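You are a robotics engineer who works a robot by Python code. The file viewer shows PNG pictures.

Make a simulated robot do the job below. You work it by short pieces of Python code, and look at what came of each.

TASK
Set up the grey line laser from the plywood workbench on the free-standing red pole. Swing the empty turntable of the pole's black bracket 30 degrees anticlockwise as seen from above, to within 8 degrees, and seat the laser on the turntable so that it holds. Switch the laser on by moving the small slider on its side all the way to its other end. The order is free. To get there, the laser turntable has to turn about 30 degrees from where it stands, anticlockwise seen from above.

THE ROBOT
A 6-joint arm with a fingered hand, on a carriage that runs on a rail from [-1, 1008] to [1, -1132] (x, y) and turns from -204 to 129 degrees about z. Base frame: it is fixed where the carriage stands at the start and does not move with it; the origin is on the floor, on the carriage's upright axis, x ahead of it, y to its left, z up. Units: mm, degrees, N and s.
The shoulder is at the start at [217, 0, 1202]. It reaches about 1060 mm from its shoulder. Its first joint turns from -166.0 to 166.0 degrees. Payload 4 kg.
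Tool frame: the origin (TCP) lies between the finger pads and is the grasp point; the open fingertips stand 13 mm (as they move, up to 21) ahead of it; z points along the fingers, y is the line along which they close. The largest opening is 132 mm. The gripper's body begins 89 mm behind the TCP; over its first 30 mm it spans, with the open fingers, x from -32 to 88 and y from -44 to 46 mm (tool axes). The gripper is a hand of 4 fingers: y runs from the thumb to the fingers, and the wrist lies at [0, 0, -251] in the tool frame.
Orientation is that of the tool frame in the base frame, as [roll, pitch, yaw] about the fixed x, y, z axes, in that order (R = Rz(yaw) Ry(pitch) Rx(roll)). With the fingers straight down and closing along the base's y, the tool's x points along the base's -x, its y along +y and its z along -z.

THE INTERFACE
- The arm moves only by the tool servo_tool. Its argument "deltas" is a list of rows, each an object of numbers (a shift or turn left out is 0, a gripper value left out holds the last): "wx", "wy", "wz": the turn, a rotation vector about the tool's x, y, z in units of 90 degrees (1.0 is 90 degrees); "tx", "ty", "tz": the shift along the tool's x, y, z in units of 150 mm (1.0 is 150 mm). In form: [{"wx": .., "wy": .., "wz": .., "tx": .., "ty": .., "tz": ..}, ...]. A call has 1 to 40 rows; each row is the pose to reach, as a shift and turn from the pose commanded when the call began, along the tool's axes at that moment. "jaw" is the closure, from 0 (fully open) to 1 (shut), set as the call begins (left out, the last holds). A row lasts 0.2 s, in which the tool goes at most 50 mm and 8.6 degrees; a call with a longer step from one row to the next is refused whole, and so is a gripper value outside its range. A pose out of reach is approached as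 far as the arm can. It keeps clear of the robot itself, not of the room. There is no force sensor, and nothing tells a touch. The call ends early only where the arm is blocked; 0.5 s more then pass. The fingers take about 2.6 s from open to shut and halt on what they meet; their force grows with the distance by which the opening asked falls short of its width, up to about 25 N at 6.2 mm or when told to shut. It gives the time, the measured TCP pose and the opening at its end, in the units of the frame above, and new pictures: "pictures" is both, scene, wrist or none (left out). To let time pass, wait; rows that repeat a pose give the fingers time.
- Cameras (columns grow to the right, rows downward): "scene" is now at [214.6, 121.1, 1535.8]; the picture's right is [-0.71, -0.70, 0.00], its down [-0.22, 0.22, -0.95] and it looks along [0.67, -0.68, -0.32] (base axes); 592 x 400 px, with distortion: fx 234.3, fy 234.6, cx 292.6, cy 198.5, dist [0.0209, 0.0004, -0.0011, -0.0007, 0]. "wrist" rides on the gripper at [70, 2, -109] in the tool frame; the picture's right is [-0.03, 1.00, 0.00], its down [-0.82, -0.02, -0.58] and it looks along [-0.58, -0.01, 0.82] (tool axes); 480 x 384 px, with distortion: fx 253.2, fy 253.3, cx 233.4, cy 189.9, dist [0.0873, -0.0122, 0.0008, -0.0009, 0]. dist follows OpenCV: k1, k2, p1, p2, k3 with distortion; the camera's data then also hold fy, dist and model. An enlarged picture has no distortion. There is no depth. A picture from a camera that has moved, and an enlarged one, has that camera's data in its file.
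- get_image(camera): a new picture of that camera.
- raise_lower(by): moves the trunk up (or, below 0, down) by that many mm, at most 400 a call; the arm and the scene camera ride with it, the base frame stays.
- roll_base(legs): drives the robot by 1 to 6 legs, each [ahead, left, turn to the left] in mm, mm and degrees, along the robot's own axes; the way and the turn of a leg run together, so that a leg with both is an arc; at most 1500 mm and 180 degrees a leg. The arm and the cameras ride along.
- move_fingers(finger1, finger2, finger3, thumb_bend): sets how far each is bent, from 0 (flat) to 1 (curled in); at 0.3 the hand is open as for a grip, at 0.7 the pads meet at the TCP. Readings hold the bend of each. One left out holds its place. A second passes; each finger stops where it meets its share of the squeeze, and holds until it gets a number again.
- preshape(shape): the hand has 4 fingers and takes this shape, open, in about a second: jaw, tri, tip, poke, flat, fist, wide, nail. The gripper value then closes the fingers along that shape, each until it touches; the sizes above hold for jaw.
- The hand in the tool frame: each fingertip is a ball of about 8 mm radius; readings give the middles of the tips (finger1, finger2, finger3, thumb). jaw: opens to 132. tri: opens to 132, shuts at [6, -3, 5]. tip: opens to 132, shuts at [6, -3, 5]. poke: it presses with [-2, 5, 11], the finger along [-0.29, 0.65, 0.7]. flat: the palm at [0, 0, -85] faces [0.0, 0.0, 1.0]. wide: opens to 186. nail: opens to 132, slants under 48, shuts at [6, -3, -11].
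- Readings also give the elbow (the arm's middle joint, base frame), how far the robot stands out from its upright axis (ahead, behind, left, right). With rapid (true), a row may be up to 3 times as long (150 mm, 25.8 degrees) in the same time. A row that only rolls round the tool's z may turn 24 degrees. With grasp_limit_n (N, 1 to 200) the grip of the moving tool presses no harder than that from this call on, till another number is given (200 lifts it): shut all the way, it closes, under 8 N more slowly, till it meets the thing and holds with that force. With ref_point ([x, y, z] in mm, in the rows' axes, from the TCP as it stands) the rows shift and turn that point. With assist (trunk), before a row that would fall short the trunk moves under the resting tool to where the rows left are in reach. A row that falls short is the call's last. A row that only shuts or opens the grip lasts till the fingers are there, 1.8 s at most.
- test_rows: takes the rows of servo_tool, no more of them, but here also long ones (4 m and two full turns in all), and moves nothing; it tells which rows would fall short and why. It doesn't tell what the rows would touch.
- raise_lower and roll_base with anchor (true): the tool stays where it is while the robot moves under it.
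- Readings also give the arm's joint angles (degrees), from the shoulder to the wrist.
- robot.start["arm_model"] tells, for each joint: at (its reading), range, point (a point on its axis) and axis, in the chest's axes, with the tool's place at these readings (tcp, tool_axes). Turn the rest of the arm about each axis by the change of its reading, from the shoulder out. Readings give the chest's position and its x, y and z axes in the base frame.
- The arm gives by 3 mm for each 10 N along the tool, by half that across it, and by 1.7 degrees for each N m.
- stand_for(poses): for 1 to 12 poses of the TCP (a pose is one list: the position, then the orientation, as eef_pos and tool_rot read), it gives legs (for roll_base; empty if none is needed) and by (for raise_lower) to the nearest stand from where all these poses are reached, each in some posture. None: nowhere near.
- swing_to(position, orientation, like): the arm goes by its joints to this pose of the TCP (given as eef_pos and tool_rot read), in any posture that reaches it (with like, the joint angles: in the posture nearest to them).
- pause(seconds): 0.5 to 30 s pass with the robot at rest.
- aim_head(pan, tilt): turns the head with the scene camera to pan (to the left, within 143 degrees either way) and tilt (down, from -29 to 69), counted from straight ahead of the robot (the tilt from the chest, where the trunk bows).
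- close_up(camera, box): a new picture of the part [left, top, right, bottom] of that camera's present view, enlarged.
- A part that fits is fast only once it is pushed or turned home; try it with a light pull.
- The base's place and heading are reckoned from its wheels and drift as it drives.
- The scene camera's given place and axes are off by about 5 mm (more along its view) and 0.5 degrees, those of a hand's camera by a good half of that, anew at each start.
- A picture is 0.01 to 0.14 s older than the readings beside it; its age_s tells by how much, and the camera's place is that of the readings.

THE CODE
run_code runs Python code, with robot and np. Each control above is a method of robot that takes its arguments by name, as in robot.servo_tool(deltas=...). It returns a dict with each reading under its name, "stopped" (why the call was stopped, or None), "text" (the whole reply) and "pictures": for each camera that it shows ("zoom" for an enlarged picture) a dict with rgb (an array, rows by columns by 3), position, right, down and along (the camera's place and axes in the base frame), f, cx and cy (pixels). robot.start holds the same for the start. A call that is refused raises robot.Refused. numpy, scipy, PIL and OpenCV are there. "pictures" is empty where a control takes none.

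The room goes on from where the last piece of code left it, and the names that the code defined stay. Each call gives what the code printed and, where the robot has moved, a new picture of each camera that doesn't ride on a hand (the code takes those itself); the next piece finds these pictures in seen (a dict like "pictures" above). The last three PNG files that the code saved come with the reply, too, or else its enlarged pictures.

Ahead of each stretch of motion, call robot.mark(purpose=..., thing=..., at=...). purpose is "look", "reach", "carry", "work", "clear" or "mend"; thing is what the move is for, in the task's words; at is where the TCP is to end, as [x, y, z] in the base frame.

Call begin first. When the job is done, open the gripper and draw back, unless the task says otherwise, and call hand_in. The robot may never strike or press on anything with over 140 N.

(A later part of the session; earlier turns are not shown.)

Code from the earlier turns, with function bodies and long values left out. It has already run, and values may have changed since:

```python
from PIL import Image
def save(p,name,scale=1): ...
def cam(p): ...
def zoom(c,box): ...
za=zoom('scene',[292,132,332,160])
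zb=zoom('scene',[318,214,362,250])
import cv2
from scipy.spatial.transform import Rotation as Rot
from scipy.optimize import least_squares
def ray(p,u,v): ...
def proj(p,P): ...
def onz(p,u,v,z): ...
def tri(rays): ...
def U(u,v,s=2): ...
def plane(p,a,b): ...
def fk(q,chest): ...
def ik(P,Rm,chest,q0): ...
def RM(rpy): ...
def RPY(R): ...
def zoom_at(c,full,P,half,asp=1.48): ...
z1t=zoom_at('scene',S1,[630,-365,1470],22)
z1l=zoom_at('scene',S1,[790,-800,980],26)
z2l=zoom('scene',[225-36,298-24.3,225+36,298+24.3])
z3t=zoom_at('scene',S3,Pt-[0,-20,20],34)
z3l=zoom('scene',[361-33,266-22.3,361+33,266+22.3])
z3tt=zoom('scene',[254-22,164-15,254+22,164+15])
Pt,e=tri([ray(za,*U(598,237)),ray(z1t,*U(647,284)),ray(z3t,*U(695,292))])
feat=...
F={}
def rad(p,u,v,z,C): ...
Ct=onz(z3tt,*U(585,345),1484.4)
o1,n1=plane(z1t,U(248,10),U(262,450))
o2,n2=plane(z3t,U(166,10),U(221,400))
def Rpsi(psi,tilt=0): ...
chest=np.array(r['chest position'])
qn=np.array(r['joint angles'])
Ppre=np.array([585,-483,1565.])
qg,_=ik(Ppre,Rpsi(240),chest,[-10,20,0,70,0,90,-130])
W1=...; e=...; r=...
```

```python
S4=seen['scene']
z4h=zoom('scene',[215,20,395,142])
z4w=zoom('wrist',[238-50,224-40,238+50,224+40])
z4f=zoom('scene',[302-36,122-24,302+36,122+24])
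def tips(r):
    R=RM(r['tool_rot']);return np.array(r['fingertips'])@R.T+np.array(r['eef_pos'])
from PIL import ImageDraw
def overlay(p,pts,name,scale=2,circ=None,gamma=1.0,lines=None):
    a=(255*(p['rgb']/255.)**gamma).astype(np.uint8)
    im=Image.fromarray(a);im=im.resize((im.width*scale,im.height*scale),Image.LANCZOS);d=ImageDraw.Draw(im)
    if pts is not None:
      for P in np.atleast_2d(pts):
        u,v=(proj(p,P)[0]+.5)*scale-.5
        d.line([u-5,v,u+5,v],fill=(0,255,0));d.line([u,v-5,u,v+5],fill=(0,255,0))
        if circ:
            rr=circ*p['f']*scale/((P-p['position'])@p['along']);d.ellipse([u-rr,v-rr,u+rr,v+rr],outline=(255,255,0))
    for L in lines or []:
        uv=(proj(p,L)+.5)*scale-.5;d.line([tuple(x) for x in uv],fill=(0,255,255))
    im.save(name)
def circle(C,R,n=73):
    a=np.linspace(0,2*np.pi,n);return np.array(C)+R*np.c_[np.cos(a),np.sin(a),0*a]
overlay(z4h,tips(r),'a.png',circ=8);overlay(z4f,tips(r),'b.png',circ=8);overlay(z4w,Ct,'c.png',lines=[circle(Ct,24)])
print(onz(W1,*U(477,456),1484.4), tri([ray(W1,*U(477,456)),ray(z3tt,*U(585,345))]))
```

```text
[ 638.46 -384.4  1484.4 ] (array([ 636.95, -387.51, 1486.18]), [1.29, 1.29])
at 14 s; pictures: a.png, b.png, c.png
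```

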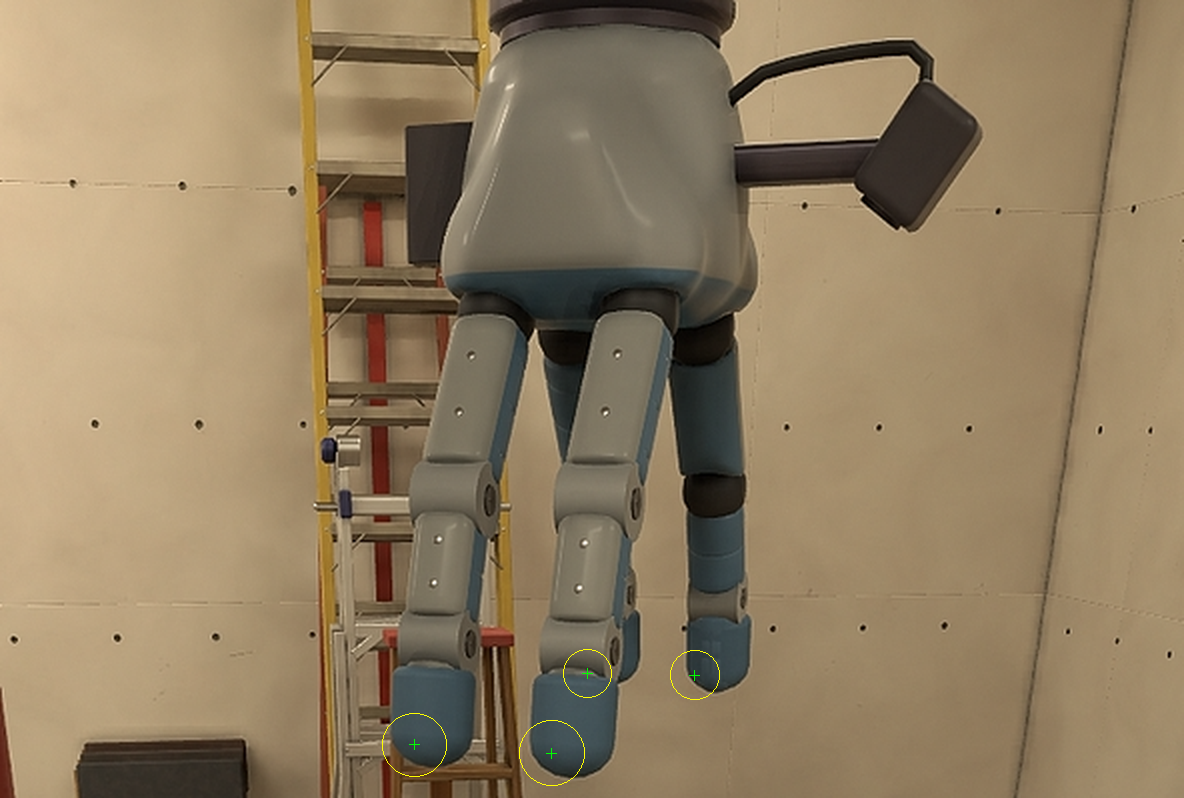

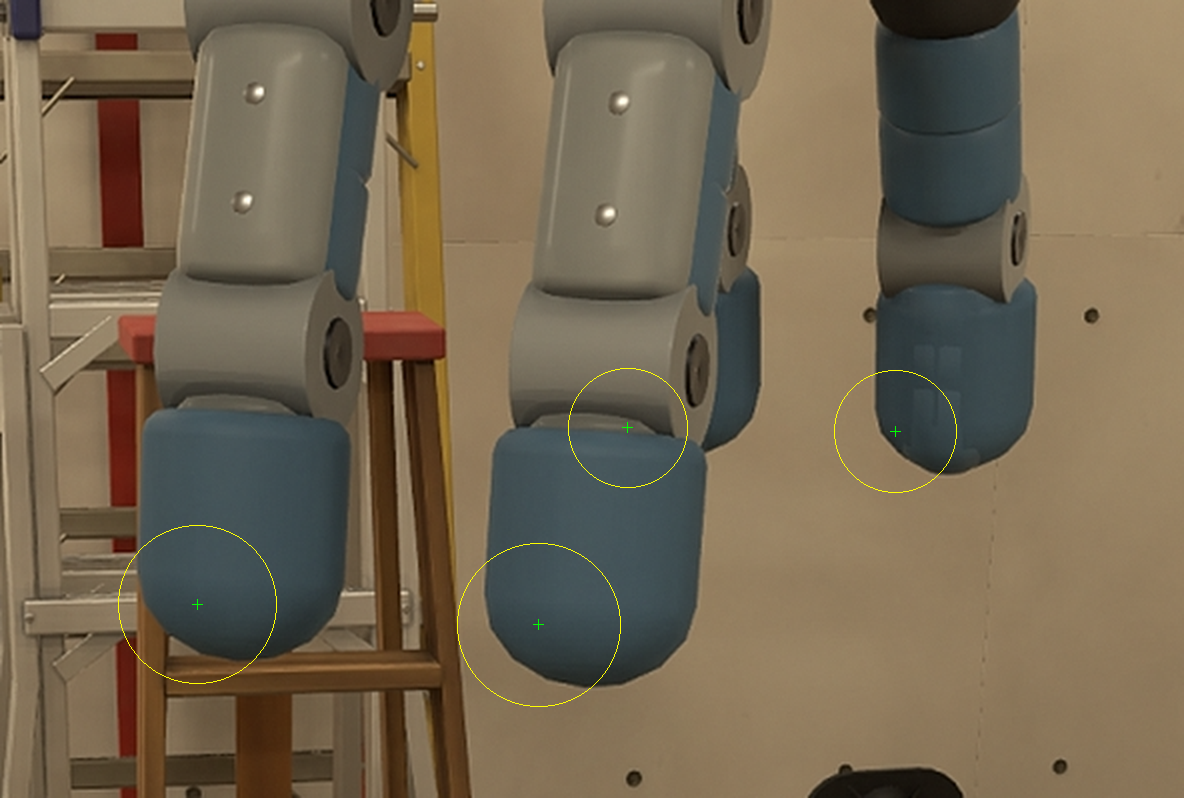

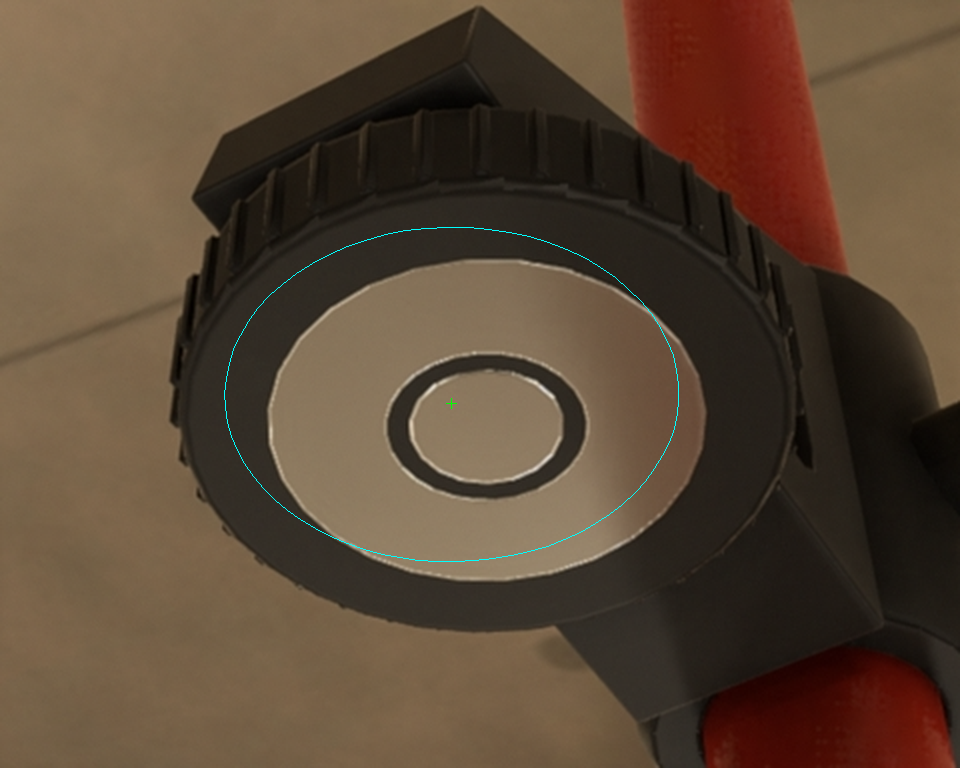

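```python
r4=r
z4a=zoom('wrist',[0,100,150,220]);z4b=zoom('wrist',[330,100,480,220])
overlay(z4a,tips(r),'a.png',circ=8);overlay(z4b,tips(r),'b.png',circ=8)
R=RM(r['tool_rot']);E=np.array(r['eef_pos'])
def TL(L): return np.array(L,float)@R.T+E
overlay(z4h,TL([[0,0,-89],[0,0,-138],[-32,0,-110],[-45,0,-110],[-55,0,-110],[70,2,-109]]),'c.png',gamma=.7)
```

```text
at 14 s; pictures: a.png, b.png, c.png
```

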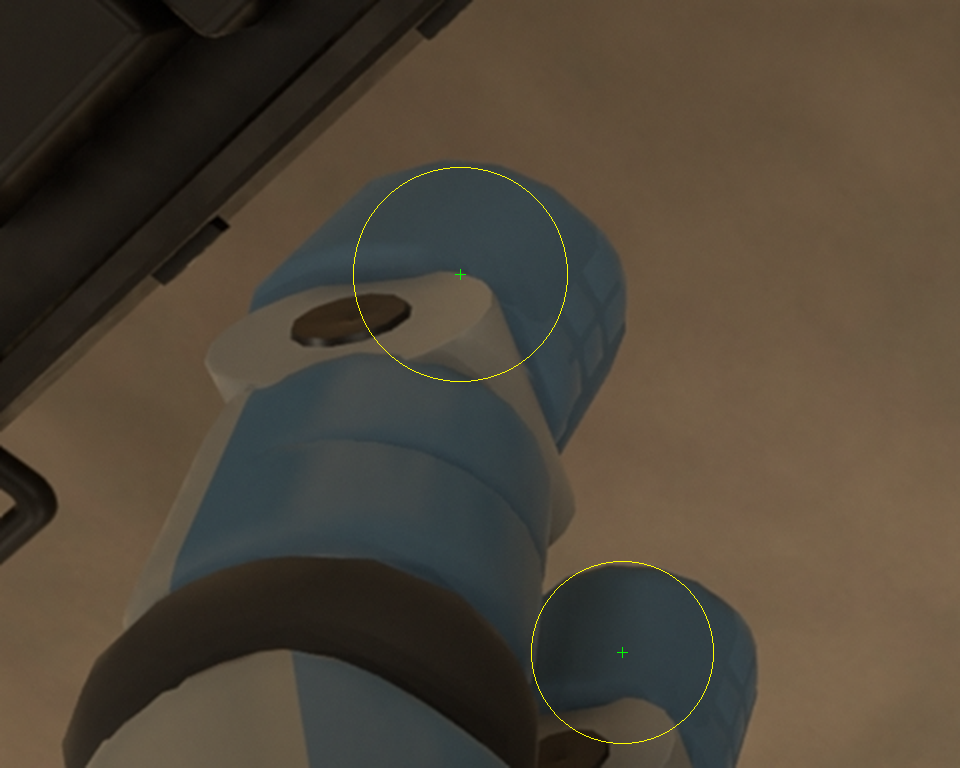

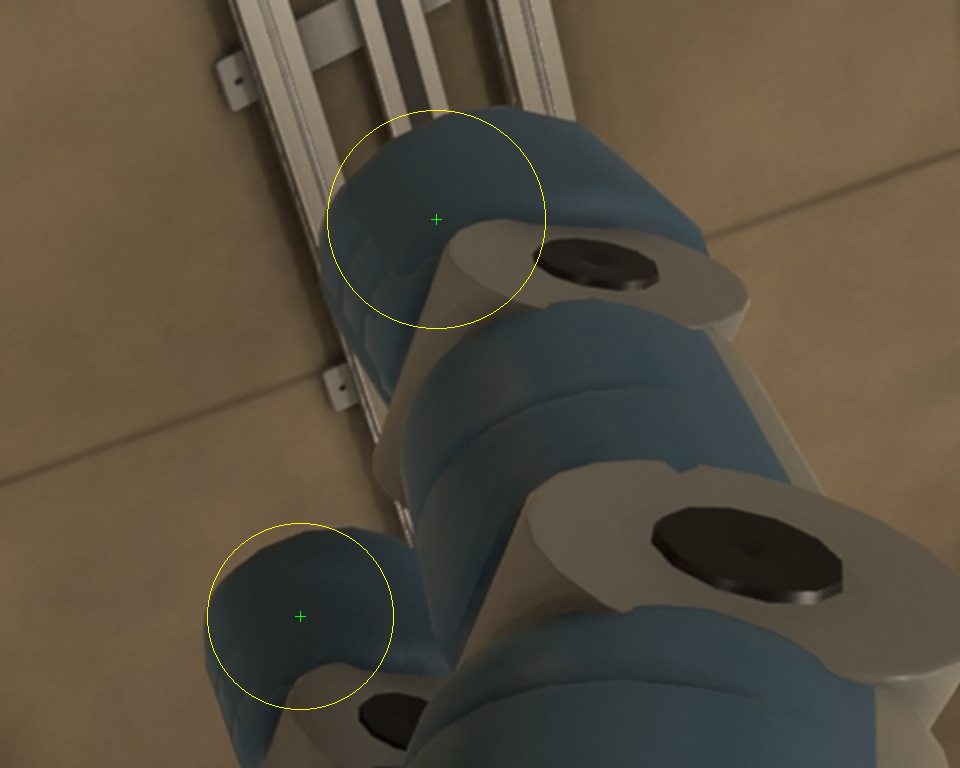

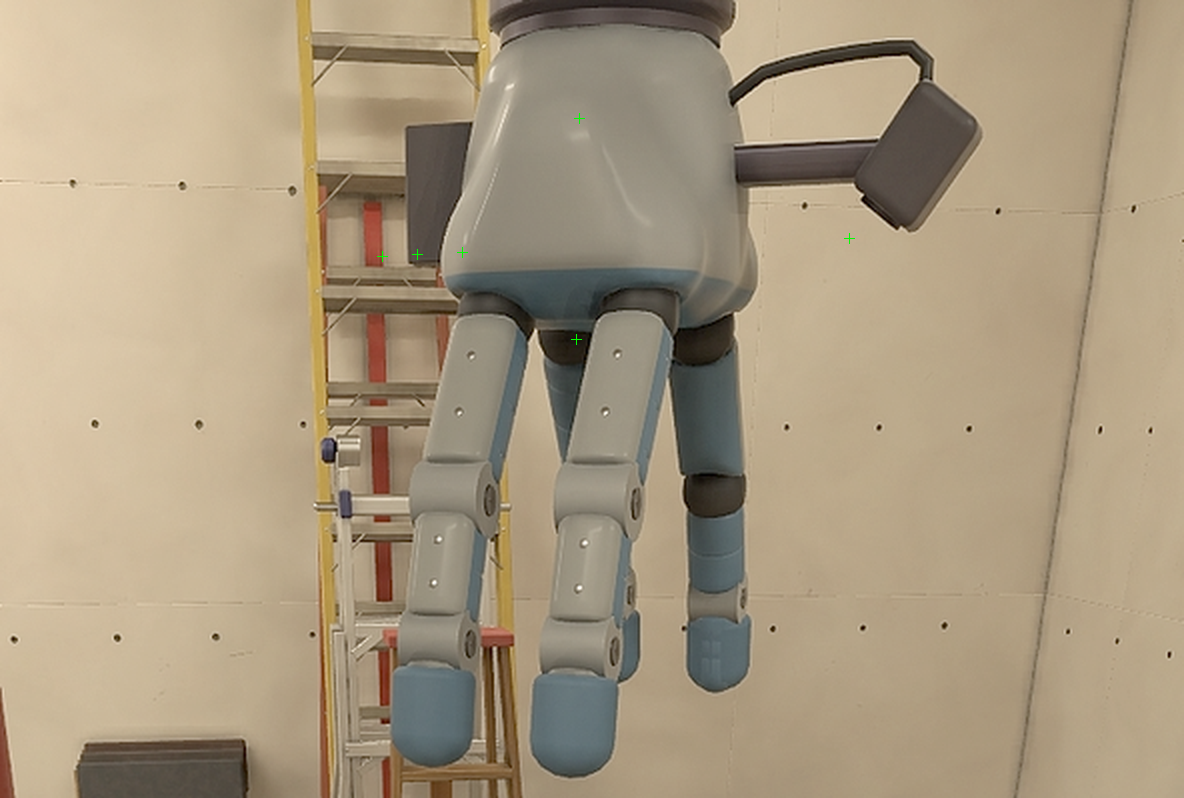

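```python
z4t=zoom('scene',[254-22,164-15,254+22,164+15])
# observation store: (picture, camera kind, stand id, pose id, point name, pixel(2x), sigma mm-free px)
OBS=[];TOOLOBS=[]
def ob(p,kind,stand,pid,name,uv,sig=2.0): OBS.append((p,kind,stand,pid,name,np.array(U(*uv)),sig/2))
for k,v in feat.items():
    if k in('hole2','ridge_top','base_br'):continue
    for p,st,pid,q in zip([zb,z1l,z2l],[0,0,1],['S0','S1','S2'],v): ob(p,'s',st,pid,k,q)
for k,q in dict(led=(720,203),kp_bl=(518,159),kp_br=(603,289),kp_fr=(787,269),kp_fl=(696,140),lab_tl=(379,240),lab_tr=(455,364),lab_br=(439,479)).items(): ob(z3l,'s',1,'S3',k,q)
ob(za,'s',0,'S0','tt',(598,237));ob(z1t,'s',0,'S1','tt',(647,284));ob(z3tt,'s',1,'S3','tt',(585,345));ob(z4w,'w',1,'W1','tt',(486,427))
ob(za,'s',0,'S0','brk',(955,398),4);ob(z1t,'s',0,'S1','brk',(852,359),3);ob(z3tt,'s',1,'S3','brk',(1018,576),4);ob(z4w,'w',1,'W1','brk',(466,61),3)
ob(za,'s',0,'S0','brk2',(240,487),4);ob(z1t,'s',0,'S1','brk2',(416,461),3);ob(z3t,'s',1,'S3','brk2',(318,424),3);ob(z4w,'w',1,'W1','brk2',(884,622),4)
def tob(p,kind,pid,rr,what,i,uv,sig): TOOLOBS.append((p,kind,pid,RM(rr['tool_rot']),np.array(rr['eef_pos']),what,i,np.array(U(*uv)),sig/2))
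for i,q in[(1,(337,354)),(0,(698,370)),(2,(737,229)),(3,(1019,238))]: tob(z4f,'s','S3',r4,'screw',i,q,3)
for i,q in[(1,(243,659-79)),(0,(593,687-82)),(3,(953,474-61))]: tob(z4f,'s','S3',r4,'tip',i,q,8)
tob(z4a,'w','W1',r4,'screw',3,(351,319),4);tob(z4b,'w','W1',r4,'screw',0,(596,264),4);tob(z4b,'w','W1',r4,'screw',1,(402,721),8)
SX=np.array([1,-1,-1,1]);SY=np.array([1,1,-1,-1])
def corr(p,e,b=None,n=None):
    q=dict(p);M=np.c_[p['right'],p['down'],p['along']].astype(float)
    u,_,vt=np.linalg.svd(M);M=u@vt
    pos=p['position']+M@e[:3];M=M@Rot.from_rotvec(np.radians(e[3:6])).as_matrix()
    if n is not None: pos=pos+n[:3];M=Rot.from_rotvec(np.radians(n[3:])).as_matrix()@M
    if b is not None:
        Rz=Rot.from_euler('z',b[2],degrees=True).as_matrix();pos=Rz@pos+[b[0],b[1],0];M=Rz@M
    q.update(position=pos,right=M[:,0],down=M[:,1],along=M[:,2]);return q
def bundle(extra=None,verbose=True):
    global ES,EW,PT,NP,SCR,B0
    names=sorted({o[4] for o in OBS});pids=sorted({o[3] for o in OBS}|{o[2] for o in TOOLOBS})
    P0=[tri([ray(o[0],*o[5]) for o in OBS if o[4]==n])[0] for n in names]
    x0=np.r_[np.zeros(15),[10,77,-20],np.zeros(6*len(pids)),np.ravel(P0)]
    def un(x): return x[:6],x[6:12],x[12:15],x[15:18],dict(zip(pids,x[18:18+6*len(pids)].reshape(-1,6))),dict(zip(names,x[18+6*len(pids):].reshape(-1,3)))
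    def f(x):
        es,ew,b,sc,N,P=un(x);res=[];cache={}
        def C(p,k,st,pid):
            if id(p) not in cache: cache[id(p)]=corr(p,es if k=='s' else ew,b if st==0 else None,N[pid])
            return cache[id(p)]
        for p,k,st,pid,n,uv,sg in OBS: res+=list((proj(C(p,k,st,pid),P[n])[0]-uv)/sg)
        for p,k,pid,R,E,what,i,uv,sg in TOOLOBS:
            L=np.array([18.2*SX[i]+sc[0],sc[1]*SY[i],sc[2]]) if what=='screw' else np.array([18.2*SX[i],74*SY[i],4.8]) if what=='tip' else np.array(i)
            c=C(p,k,1,pid) if k=='s' else corr(p,ew)
            res+=list((proj(c,R@L+E)[0]-uv)/sg)
        res+=list(es/[4,4,7,.4,.4,.4])+list(ew/[2.2,2.2,3.5,.25,.25,.25])+list(b/[2,4,.1])+[(sc[0]-9.5)/1.]
        for pid in pids: res+=list(N[pid]/([.5,.5,.5,.04,.04,.04] if pid[0]=='S' else [.5,.5,.5,.1,.1,.1]))
        if extra: res+=list(extra(P))
        return np.array(res)
    sol=least_squares(f,x0,loss='soft_l1',f_scale=2.);ES,EW,B0,SCR,NP,PT=un(sol.x)
    cov=np.linalg.inv(sol.jac.T@sol.jac);sd=un(np.sqrt(np.diag(cov)))
    if verbose:
        print('scene',ES,sd[0],'\nwrist',EW,sd[1],'\nbase',B0,'screw',SCR,'rms',np.sqrt(np.mean(sol.fun**2)))
        for n in names: print(n,PT[n],sd[5][n])
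        rs=sol.fun[:2*(len(OBS)+len(TOOLOBS))].reshape(-1,2)
        for o,e in zip([(o[3],o[4]) for o in OBS]+[(o[2],o[5],o[6]) for o in TOOLOBS],rs):
            if np.abs(e).max()>2:print('big',o,e)
bundle()
```

```text
scene [-2.82 -1.51  2.58 -0.42 -0.24 -0.44] [1.26 1.23 1.39 0.11 0.15 0.08] 
wrist [-1.27 -1.3  -1.93  0.02 -0.11 -0.01] [0.65 0.65 1.25 0.19 0.24 0.12] 
base [-0.99 -1.71 -0.04] screw [  8.73  69.72 -16.94] rms 0.3672025151565164
brk [ 623.42 -416.54 1465.04] [0.94 0.6  0.67]
brk2 [ 623.2  -314.69 1464.79] [1.06 0.8  0.68]
hole [ 705.15 -777.73  959.35] [1.76 1.7  2.31]
kp_bl [ 800.25 -745.   1064.93] [1.93 1.66 2.02]
kp_br [ 758.82 -745.02 1064.71] [1.8  1.58 1.98]
kp_fl [ 801.04 -785.63 1064.16] [2.01 1.78 2.07]
kp_fr [ 759.23 -785.14 1064.87] [1.89 1.7  2.04]
lab_br [ 759.72 -715.92 1018.25] [1.77 1.55 2.11]
lab_tl [ 800.09 -715.83 1047.47] [1.88 1.61 2.05]
lab_tr [ 759.99 -715.98 1047.79] [1.76 1.52 2.  ]
led [ 779.94 -780.62 1065.21] [1.93 1.72 2.04]
tt [ 641.1  -383.05 1480.86] [0.96 0.61 0.62]
at 14 s; pictures: 030_zoom.png
```

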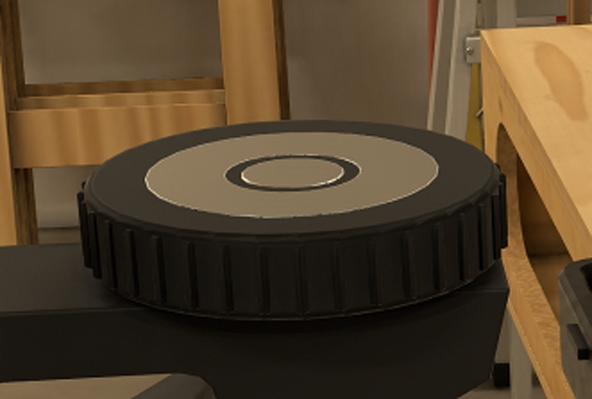

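```python
def CS(p,pid=None): return corr(p,ES,None,NP.get(pid) if pid else None)
def CW(p,pid=None): return corr(p,EW,None,NP.get(pid) if pid else None)
TT=PT['tt'].copy()
def unwrap(p,C,R=35.3,z=(-3.5,-11),a0=110,a1=250,step=.25):
    a=np.radians(np.arange(a0,a1,step));zs=np.linspace(z[0],z[1],24)
    P=np.array([[C+[R*np.cos(t),R*np.sin(t),h] for t in a] for h in zs]).reshape(-1,3)
    uv=proj(p,P).reshape(len(zs),len(a),2).astype(np.float32)
    g=cv2.remap(p['rgb'].astype(np.float32).mean(2),uv[...,0],uv[...,1],cv2.INTER_CUBIC)
    return np.degrees(a),g
def ribphase(p,C,a0,a1,N=36):
    a,g=unwrap(p,C,a0=a0,a1=a1);m=g.mean(0);m=m-cv2.GaussianBlur(m[None],(0,0),20)[0]
    c=(m*np.exp(1j*N*np.radians(a))).sum();return np.degrees(np.angle(-c))/N%(360/N),abs(c)/len(a)
for N in(30,32,34,36,38,40): print(N,ribphase(CS(z4t,'S3'),TT,140,220,N),ribphase(CW(z4w,'W1'),TT,200,280,N))
CMD=[Ppre.copy(),Rpsi(240)]
from scipy.spatial.transform import Slerp
def rows_to(poses):
    P0,R0=CMD;out=[]
    for P,R in poses:
        t=R0.T@(np.array(P)-P0)/150;w=Rot.from_matrix(R0.T@R).as_rotvec()/(np.pi/2)
        out.append(dict(tx=float(t[0]),ty=float(t[1]),tz=float(t[2]),wx=float(w[0]),wy=float(w[1]),wz=float(w[2])))
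    return out
def ease(n):
    t=np.arange(1,n+1)/n;return 0.5*t*t*(3-2*t)+0.5*(1-np.cos(np.pi*t))/2
def bez(ctrl,t):
    c=[np.array(x,float) for x in ctrl]
    while len(c)>1: c=[a*(1-t)+b*t for a,b in zip(c[:-1],c[1:])]
    return c[0]
def path(ctrl,R1,n,rs=(0,1),start=None):
    P0,R0=start or CMD;sl=Slerp([0,1],Rot.from_matrix([R0,R1]))
    ts=np.linspace(0,1,400);pp=np.array([bez([P0]+list(ctrl),t) for t in ts]);L=np.r_[0,np.cumsum(np.linalg.norm(np.diff(pp,axis=0),axis=1))]
    out=[]
    for e in ease(n):
        t=np.interp(e*L[-1],L,ts) if L[-1]>1e-6 else e
        out.append((bez([P0]+list(ctrl),t),sl(float(np.clip((e-rs[0])/(rs[1]-rs[0]),0,1))).as_matrix()))
    return out
def steps(poses):
    ps=[tuple(CMD)]+list(poses)
    return max(np.linalg.norm(a[0]-b[0]) for a,b in zip(ps[:-1],ps[1:])),max(np.degrees(Rot.from_matrix(a[1].T@b[1]).magnitude()) for a,b in zip(ps[:-1],ps[1:]))
def show(r):
    print({k:r[k] for k in('stopped','clock','eef_pos','tool_rot','opening','bend','fingertips','joint angles','chest position')})
    last=r['text'].split('\n')
    for l in last:
        if ':' not in l: print('>>',l)
def go(poses,**kw):
    global CMD
    r=robot.servo_tool(deltas=rows_to(poses),**kw)
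    CMD=[np.array(poses[-1][0],float),poses[-1][1]];show(r);print('err',np.array(r['eef_pos'])-CMD[0]);return r
Pg=np.array([TT[0],TT[1],1487.5])
ps=path([[625,-411,1550],Pg+[0,0,35],Pg],Rpsi(240),12);print(steps(ps))
r=go(ps,jaw=0.3,pictures='wrist');r5=r
W2=r['pictures']['wrist'];save(W2,'a.png',2)
z5=zoom('scene',[254-50,150-34,254+50,150+34]);overlay(CS(z5,'S3'),tips(r),'b.png',circ=8)
overlay(CW(W2),tips(r),'a.png',circ=8,lines=[circle(TT,24)])
```

```text
30 (np.float64(4.509667969841748), np.float64(0.07903078233387405)) (np.float64(11.772198117944892), np.float64(0.14239194218071047))
32 (np.float64(5.367427242609571), np.float64(0.6460897193808506)) (np.float64(8.687232605056277), np.float64(0.980278649748049))
34 (np.float64(4.946982651142014), np.float64(0.7256702519729613)) (np.float64(1.215934007965795), np.float64(1.7970877644890109))
36 (np.float64(1.2137084334123225), np.float64(0.22589302589430918)) (np.float64(4.561715512603988), np.float64(1.232227709298729))
38 (np.float64(0.0748288526146651), np.float64(1.3398437270268153)) (np.float64(2.5581129182099858), np.float64(0.32649034021967804))
40 (np.float64(8.942765292902843), np.float64(1.673504414230632)) (np.float64(5.599010447906266), np.float64(1.283482145608347))
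(np.float64(18.956392054327353), np.float64(2.7544411522729264e-15))
{'stopped': None, 'clock': 16.6, 'eef_pos': [642.4, -383.0, 1487.3], 'tool_rot': [180.0, -0.3, -120.1], 'opening': 92.1, 'bend': [0.42, 0.42, 0.42, 0.42], 'fingertips': [[18.1, 53.8, 6.1], [-18.0, 54.8, 5.6], [-17.8, -54.6, 5.0], [17.9, -54.1, 5.0]], 'joint angles': [-18.3, 20.6, 0.0, 67.9, -0.1, 91.7, -131.7], 'chest position': [108.7, -559.1, 1305.4]}
err [ 1.3   0.05 -0.2 ]
at 17 s; pictures: scene, b.png, a.png
```

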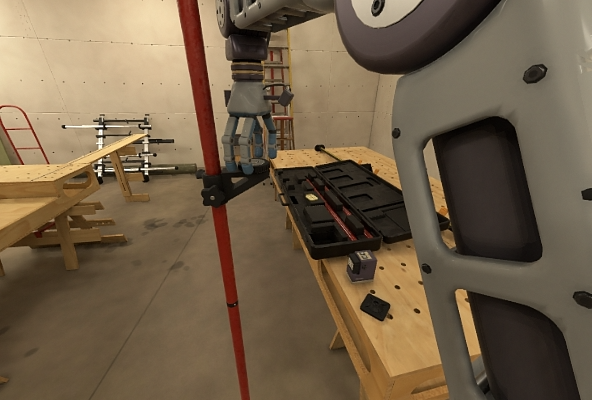

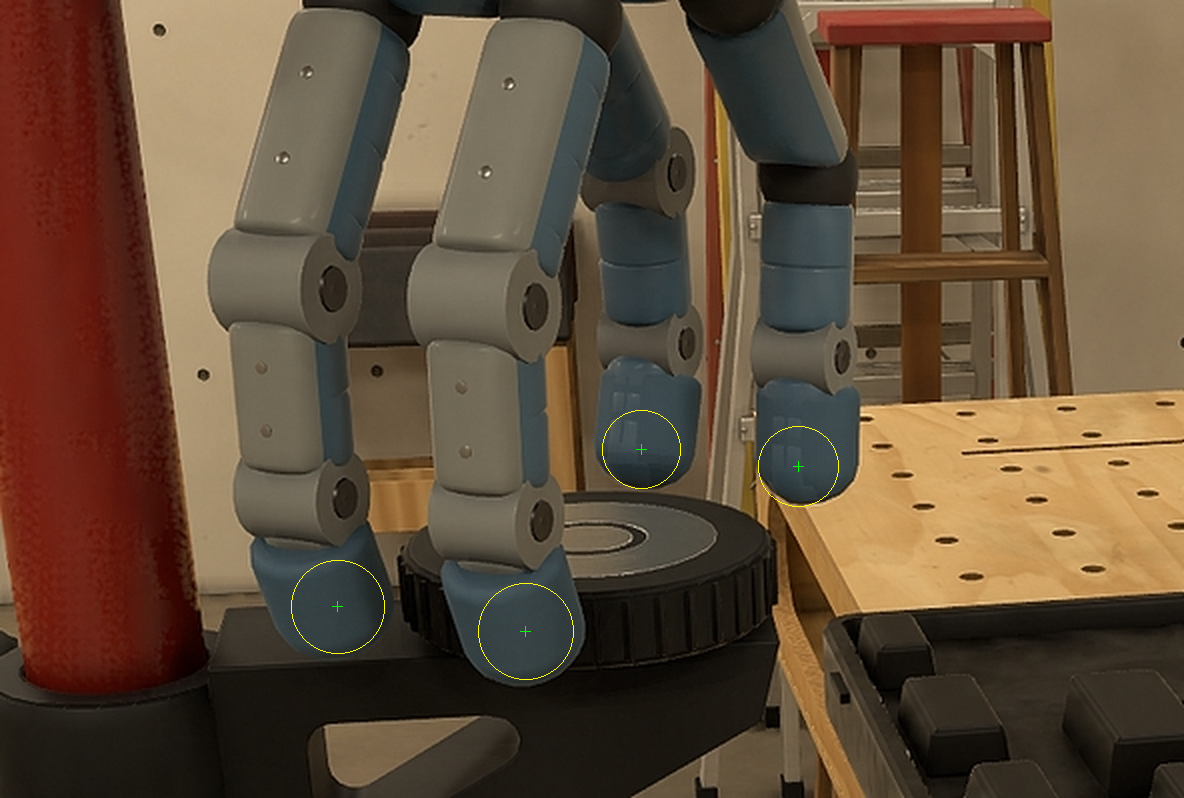

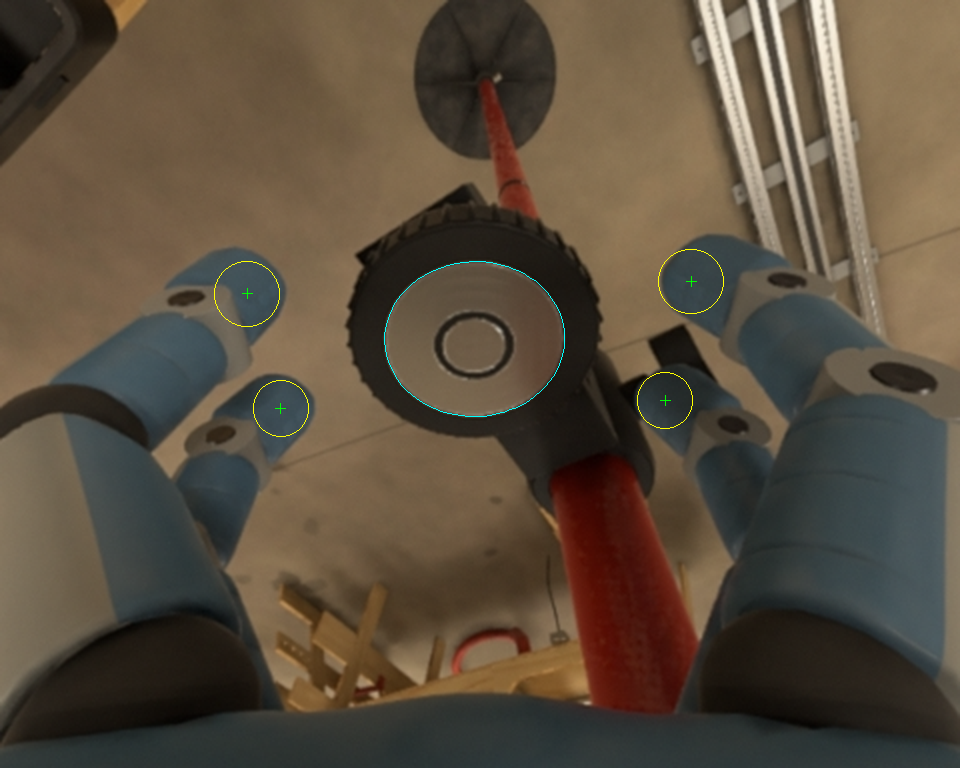

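```python
z5w=zoom('wrist',[237-80,160-64,237+80,160+64])
Pg=np.array([TT[0]-1.0,TT[1],1480.0])
r=go(path([Pg],Rpsi(240),3),jaw=0.42)
r=go([(Pg,Rpsi(240))],jaw=1.0,grasp_limit_n=14,pictures='wrist');r6=r
print(tips(r), np.hypot(*(tips(r)-TT)[:,:2].T))
z6=zoom('scene',[254-22,164-15,254+22,164+15]);z6w=zoom('wrist',[237-80,160-64,237+80,160+64])
overlay(CS(z6,'S3'),tips(r),'a.png',circ=8,gamma=.7);overlay(CW(z6w),tips(r),'b.png',circ=8,gamma=.7,lines=[circle(TT,24)])
ims=[]
for p,a0,a1 in[(CS(z4t,'S3'),110,250),(CS(z6,'S3'),110,250),(CW(z4w,'W1'),170,310)]:
    a,g=unwrap(p,TT,a0=a0,a1=a1);ims.append(cv2.resize(np.clip(g*4,0,255).astype(np.uint8),None,fx=2,fy=4))
Image.fromarray(np.vstack(ims)).save('c.png')
```

```text
{'stopped': None, 'clock': 17.7, 'eef_pos': [640.7, -384.5, 1480.5], 'tool_rot': [180.0, -0.3, -120.1], 'opening': 73.4, 'bend': [0.49, 0.49, 0.49, 0.46], 'fingertips': [[18.2, 42.2, 4.6], [-17.5, 42.1, 4.8], [-17.9, -41.9, 5.4], [17.7, -46.2, 5.3]], 'joint angles': [-18.2, 20.2, 0.0, 69.4, -0.1, 90.5, -131.8], 'chest position': [108.6, -559.1, 1305.4]}
err [ 0.6  -1.45  0.5 ]
{'stopped': None, 'clock': 19.8, 'eef_pos': [639.4, -384.2, 1478.7], 'tool_rot': [179.9, -0.2, -119.8], 'opening': 52.3, 'bend': [0.55, 0.54, 0.53, 0.54], 'fingertips': [[18.0, 32.9, 5.3], [-18.4, 34.4, 5.0], [-17.9, -35.9, 5.3], [19.3, -32.3, 5.7]], 'joint angles': [-18.2, 20.3, 0.0, 69.6, -0.1, 90.3, -131.8], 'chest position': [109.9, -558.5, 1306.3]}
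err [-0.7  -1.15 -1.3 ]
[[ 601.89 -383.48 1473.52]
 [ 618.68 -351.15 1473.7 ]
 [ 679.43 -386.52 1473.27]
 [ 657.82 -417.01 1473.01]] [39.22 39.   38.48 37.85]
at 20 s; pictures: scene, a.png, b.png, c.png
```

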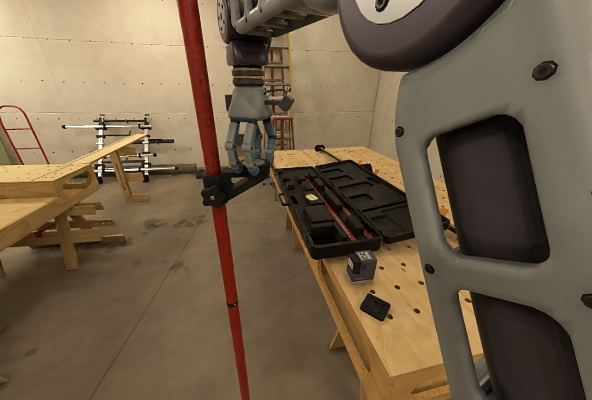

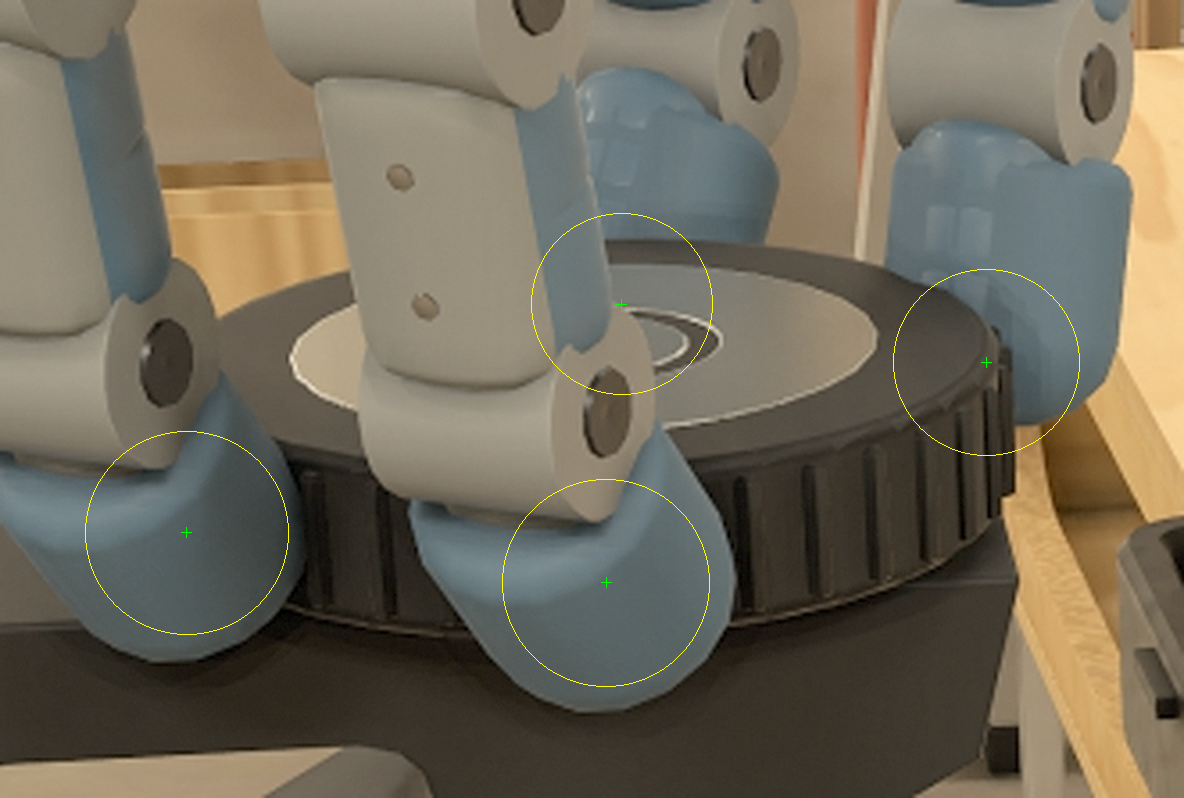

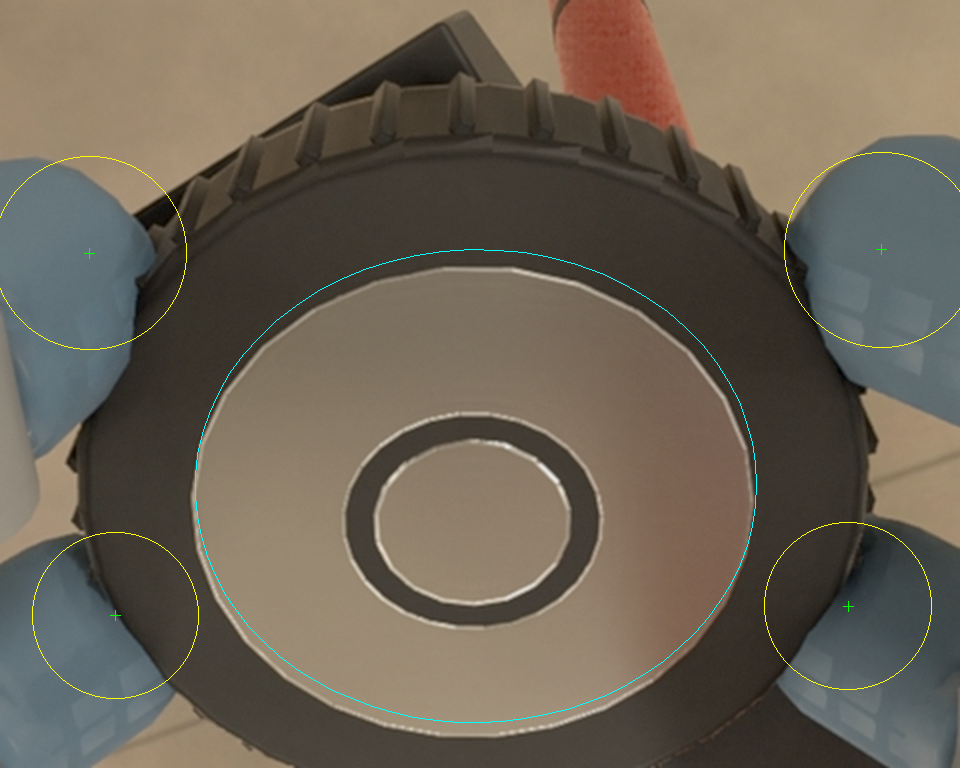

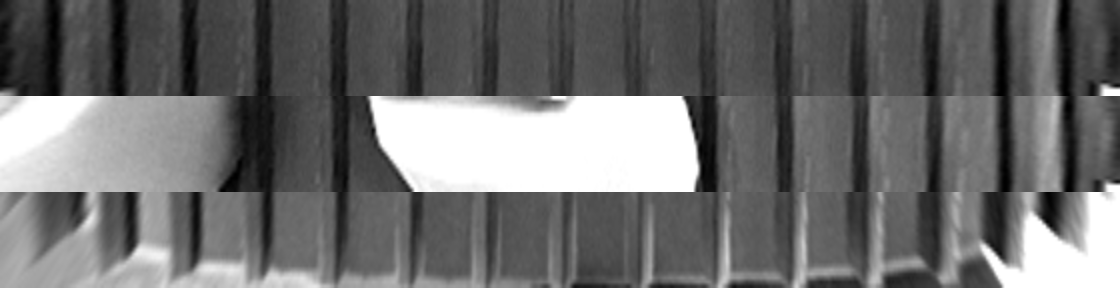

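```python
robot.mark(purpose='work',thing='turntable of the black bracket',at=Pg.tolist())
r=go(path([Pg],Rpsi(254),5));r7=r
z7=zoom('scene',[254-22,164-15,254+22,164+15]);z7w=zoom('wrist',[237-80,160-64,237+80,160+64])
overlay(CS(z7,'S3'),tips(r),'a.png',circ=8,gamma=.7);overlay(CW(z7w),tips(r),'b.png',circ=8,gamma=.7,lines=[circle(TT,24)])
def strips(lst,name='c.png'):
    ims=[]
    for p,a0,a1 in lst:
        a,g=unwrap(p,TT,a0=a0,a1=a1);ims.append(cv2.resize(np.clip(g*4,0,255).astype(np.uint8),None,fx=2,fy=4))
    Image.fromarray(np.vstack(ims)).save(name)
strips([(CS(z4t,'S3'),110,250),(CS(z6,'S3'),110,250),(CS(z7,'S3'),110,250)])
```

```text
{'stopped': None, 'clock': 21.0, 'eef_pos': [639.7, -384.4, 1478.9], 'tool_rot': [179.9, -0.1, -106.6], 'opening': 52.2, 'bend': [0.55, 0.54, 0.53, 0.54], 'fingertips': [[18.0, 32.9, 5.3], [-18.4, 34.4, 5.0], [-17.9, -35.9, 5.3], [19.3, -32.3, 5.7]], 'joint angles': [-18.2, 20.3, 0.0, 69.5, -0.1, 90.4, -145.1], 'chest position': [110.1, -558.5, 1306.2]}
err [-0.4  -1.35 -1.1 ]
at 21 s; pictures: scene, a.png, b.png, c.png
```

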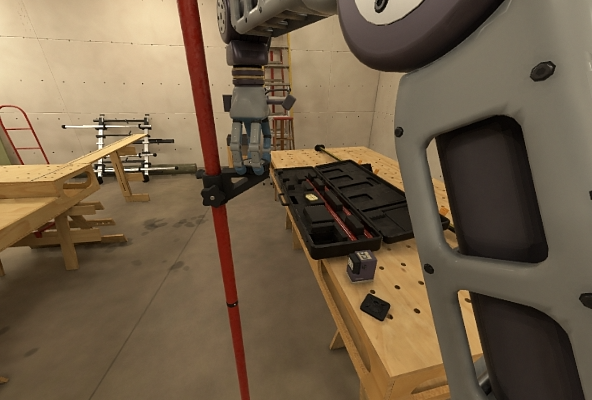

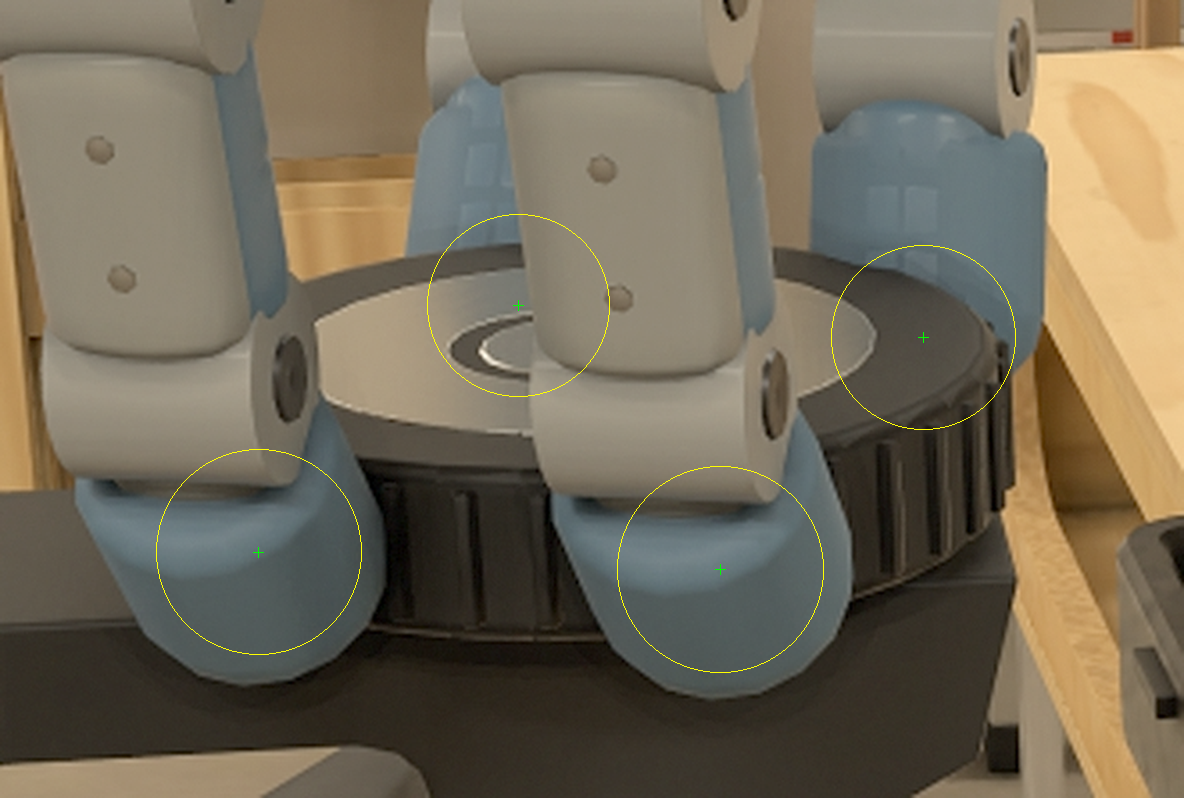

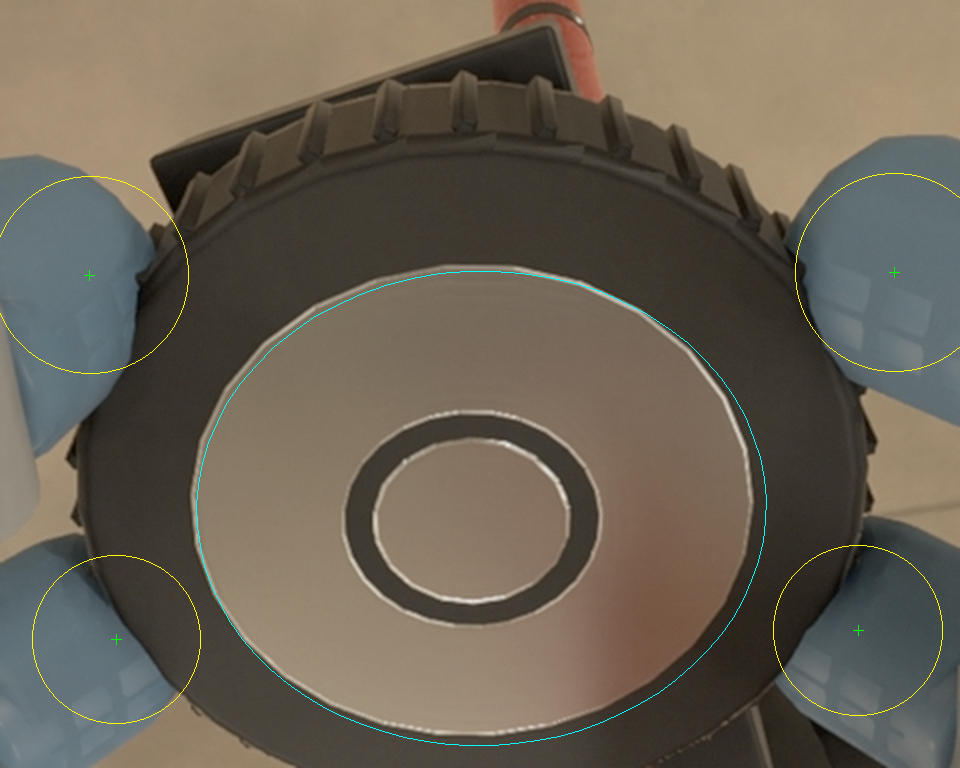

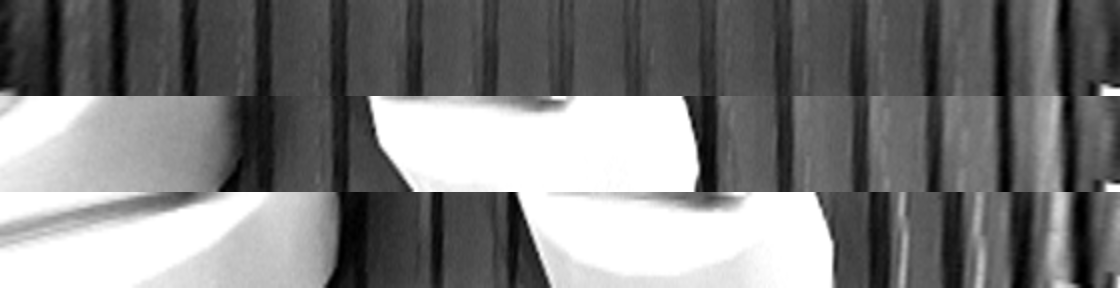

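```python
r=go(path([Pg],Rpsi(271.2),6));r8=r
z8=zoom('scene',[254-22,164-15,254+22,164+15]);z8w=zoom('wrist',[237-80,160-64,237+80,160+64])
overlay(CS(z8,'S3'),None,'a.png',gamma=.7);overlay(CW(z8w),tips(r),'b.png',circ=8,gamma=.7,lines=[circle(TT,24)])
strips([(CS(z4t,'S3'),110,250),(CS(z7,'S3'),110,250),(CS(z8,'S3'),110,250)])
```

```text
{'stopped': None, 'clock': 22.5, 'eef_pos': [640.1, -385.0, 1480.1], 'tool_rot': [179.9, -0.3, -89.3], 'opening': 52.2, 'bend': [0.55, 0.54, 0.53, 0.54], 'fingertips': [[18.0, 32.9, 5.3], [-18.4, 34.4, 5.0], [-17.9, -35.9, 5.3], [19.3, -32.3, 5.7]], 'joint angles': [-18.3, 20.3, 0.0, 69.6, -0.3, 90.3, -162.4], 'chest position': [110.4, -558.5, 1306.2]}
err [-0.   -1.95  0.1 ]
at 22 s; pictures: scene, a.png, b.png, c.png
```

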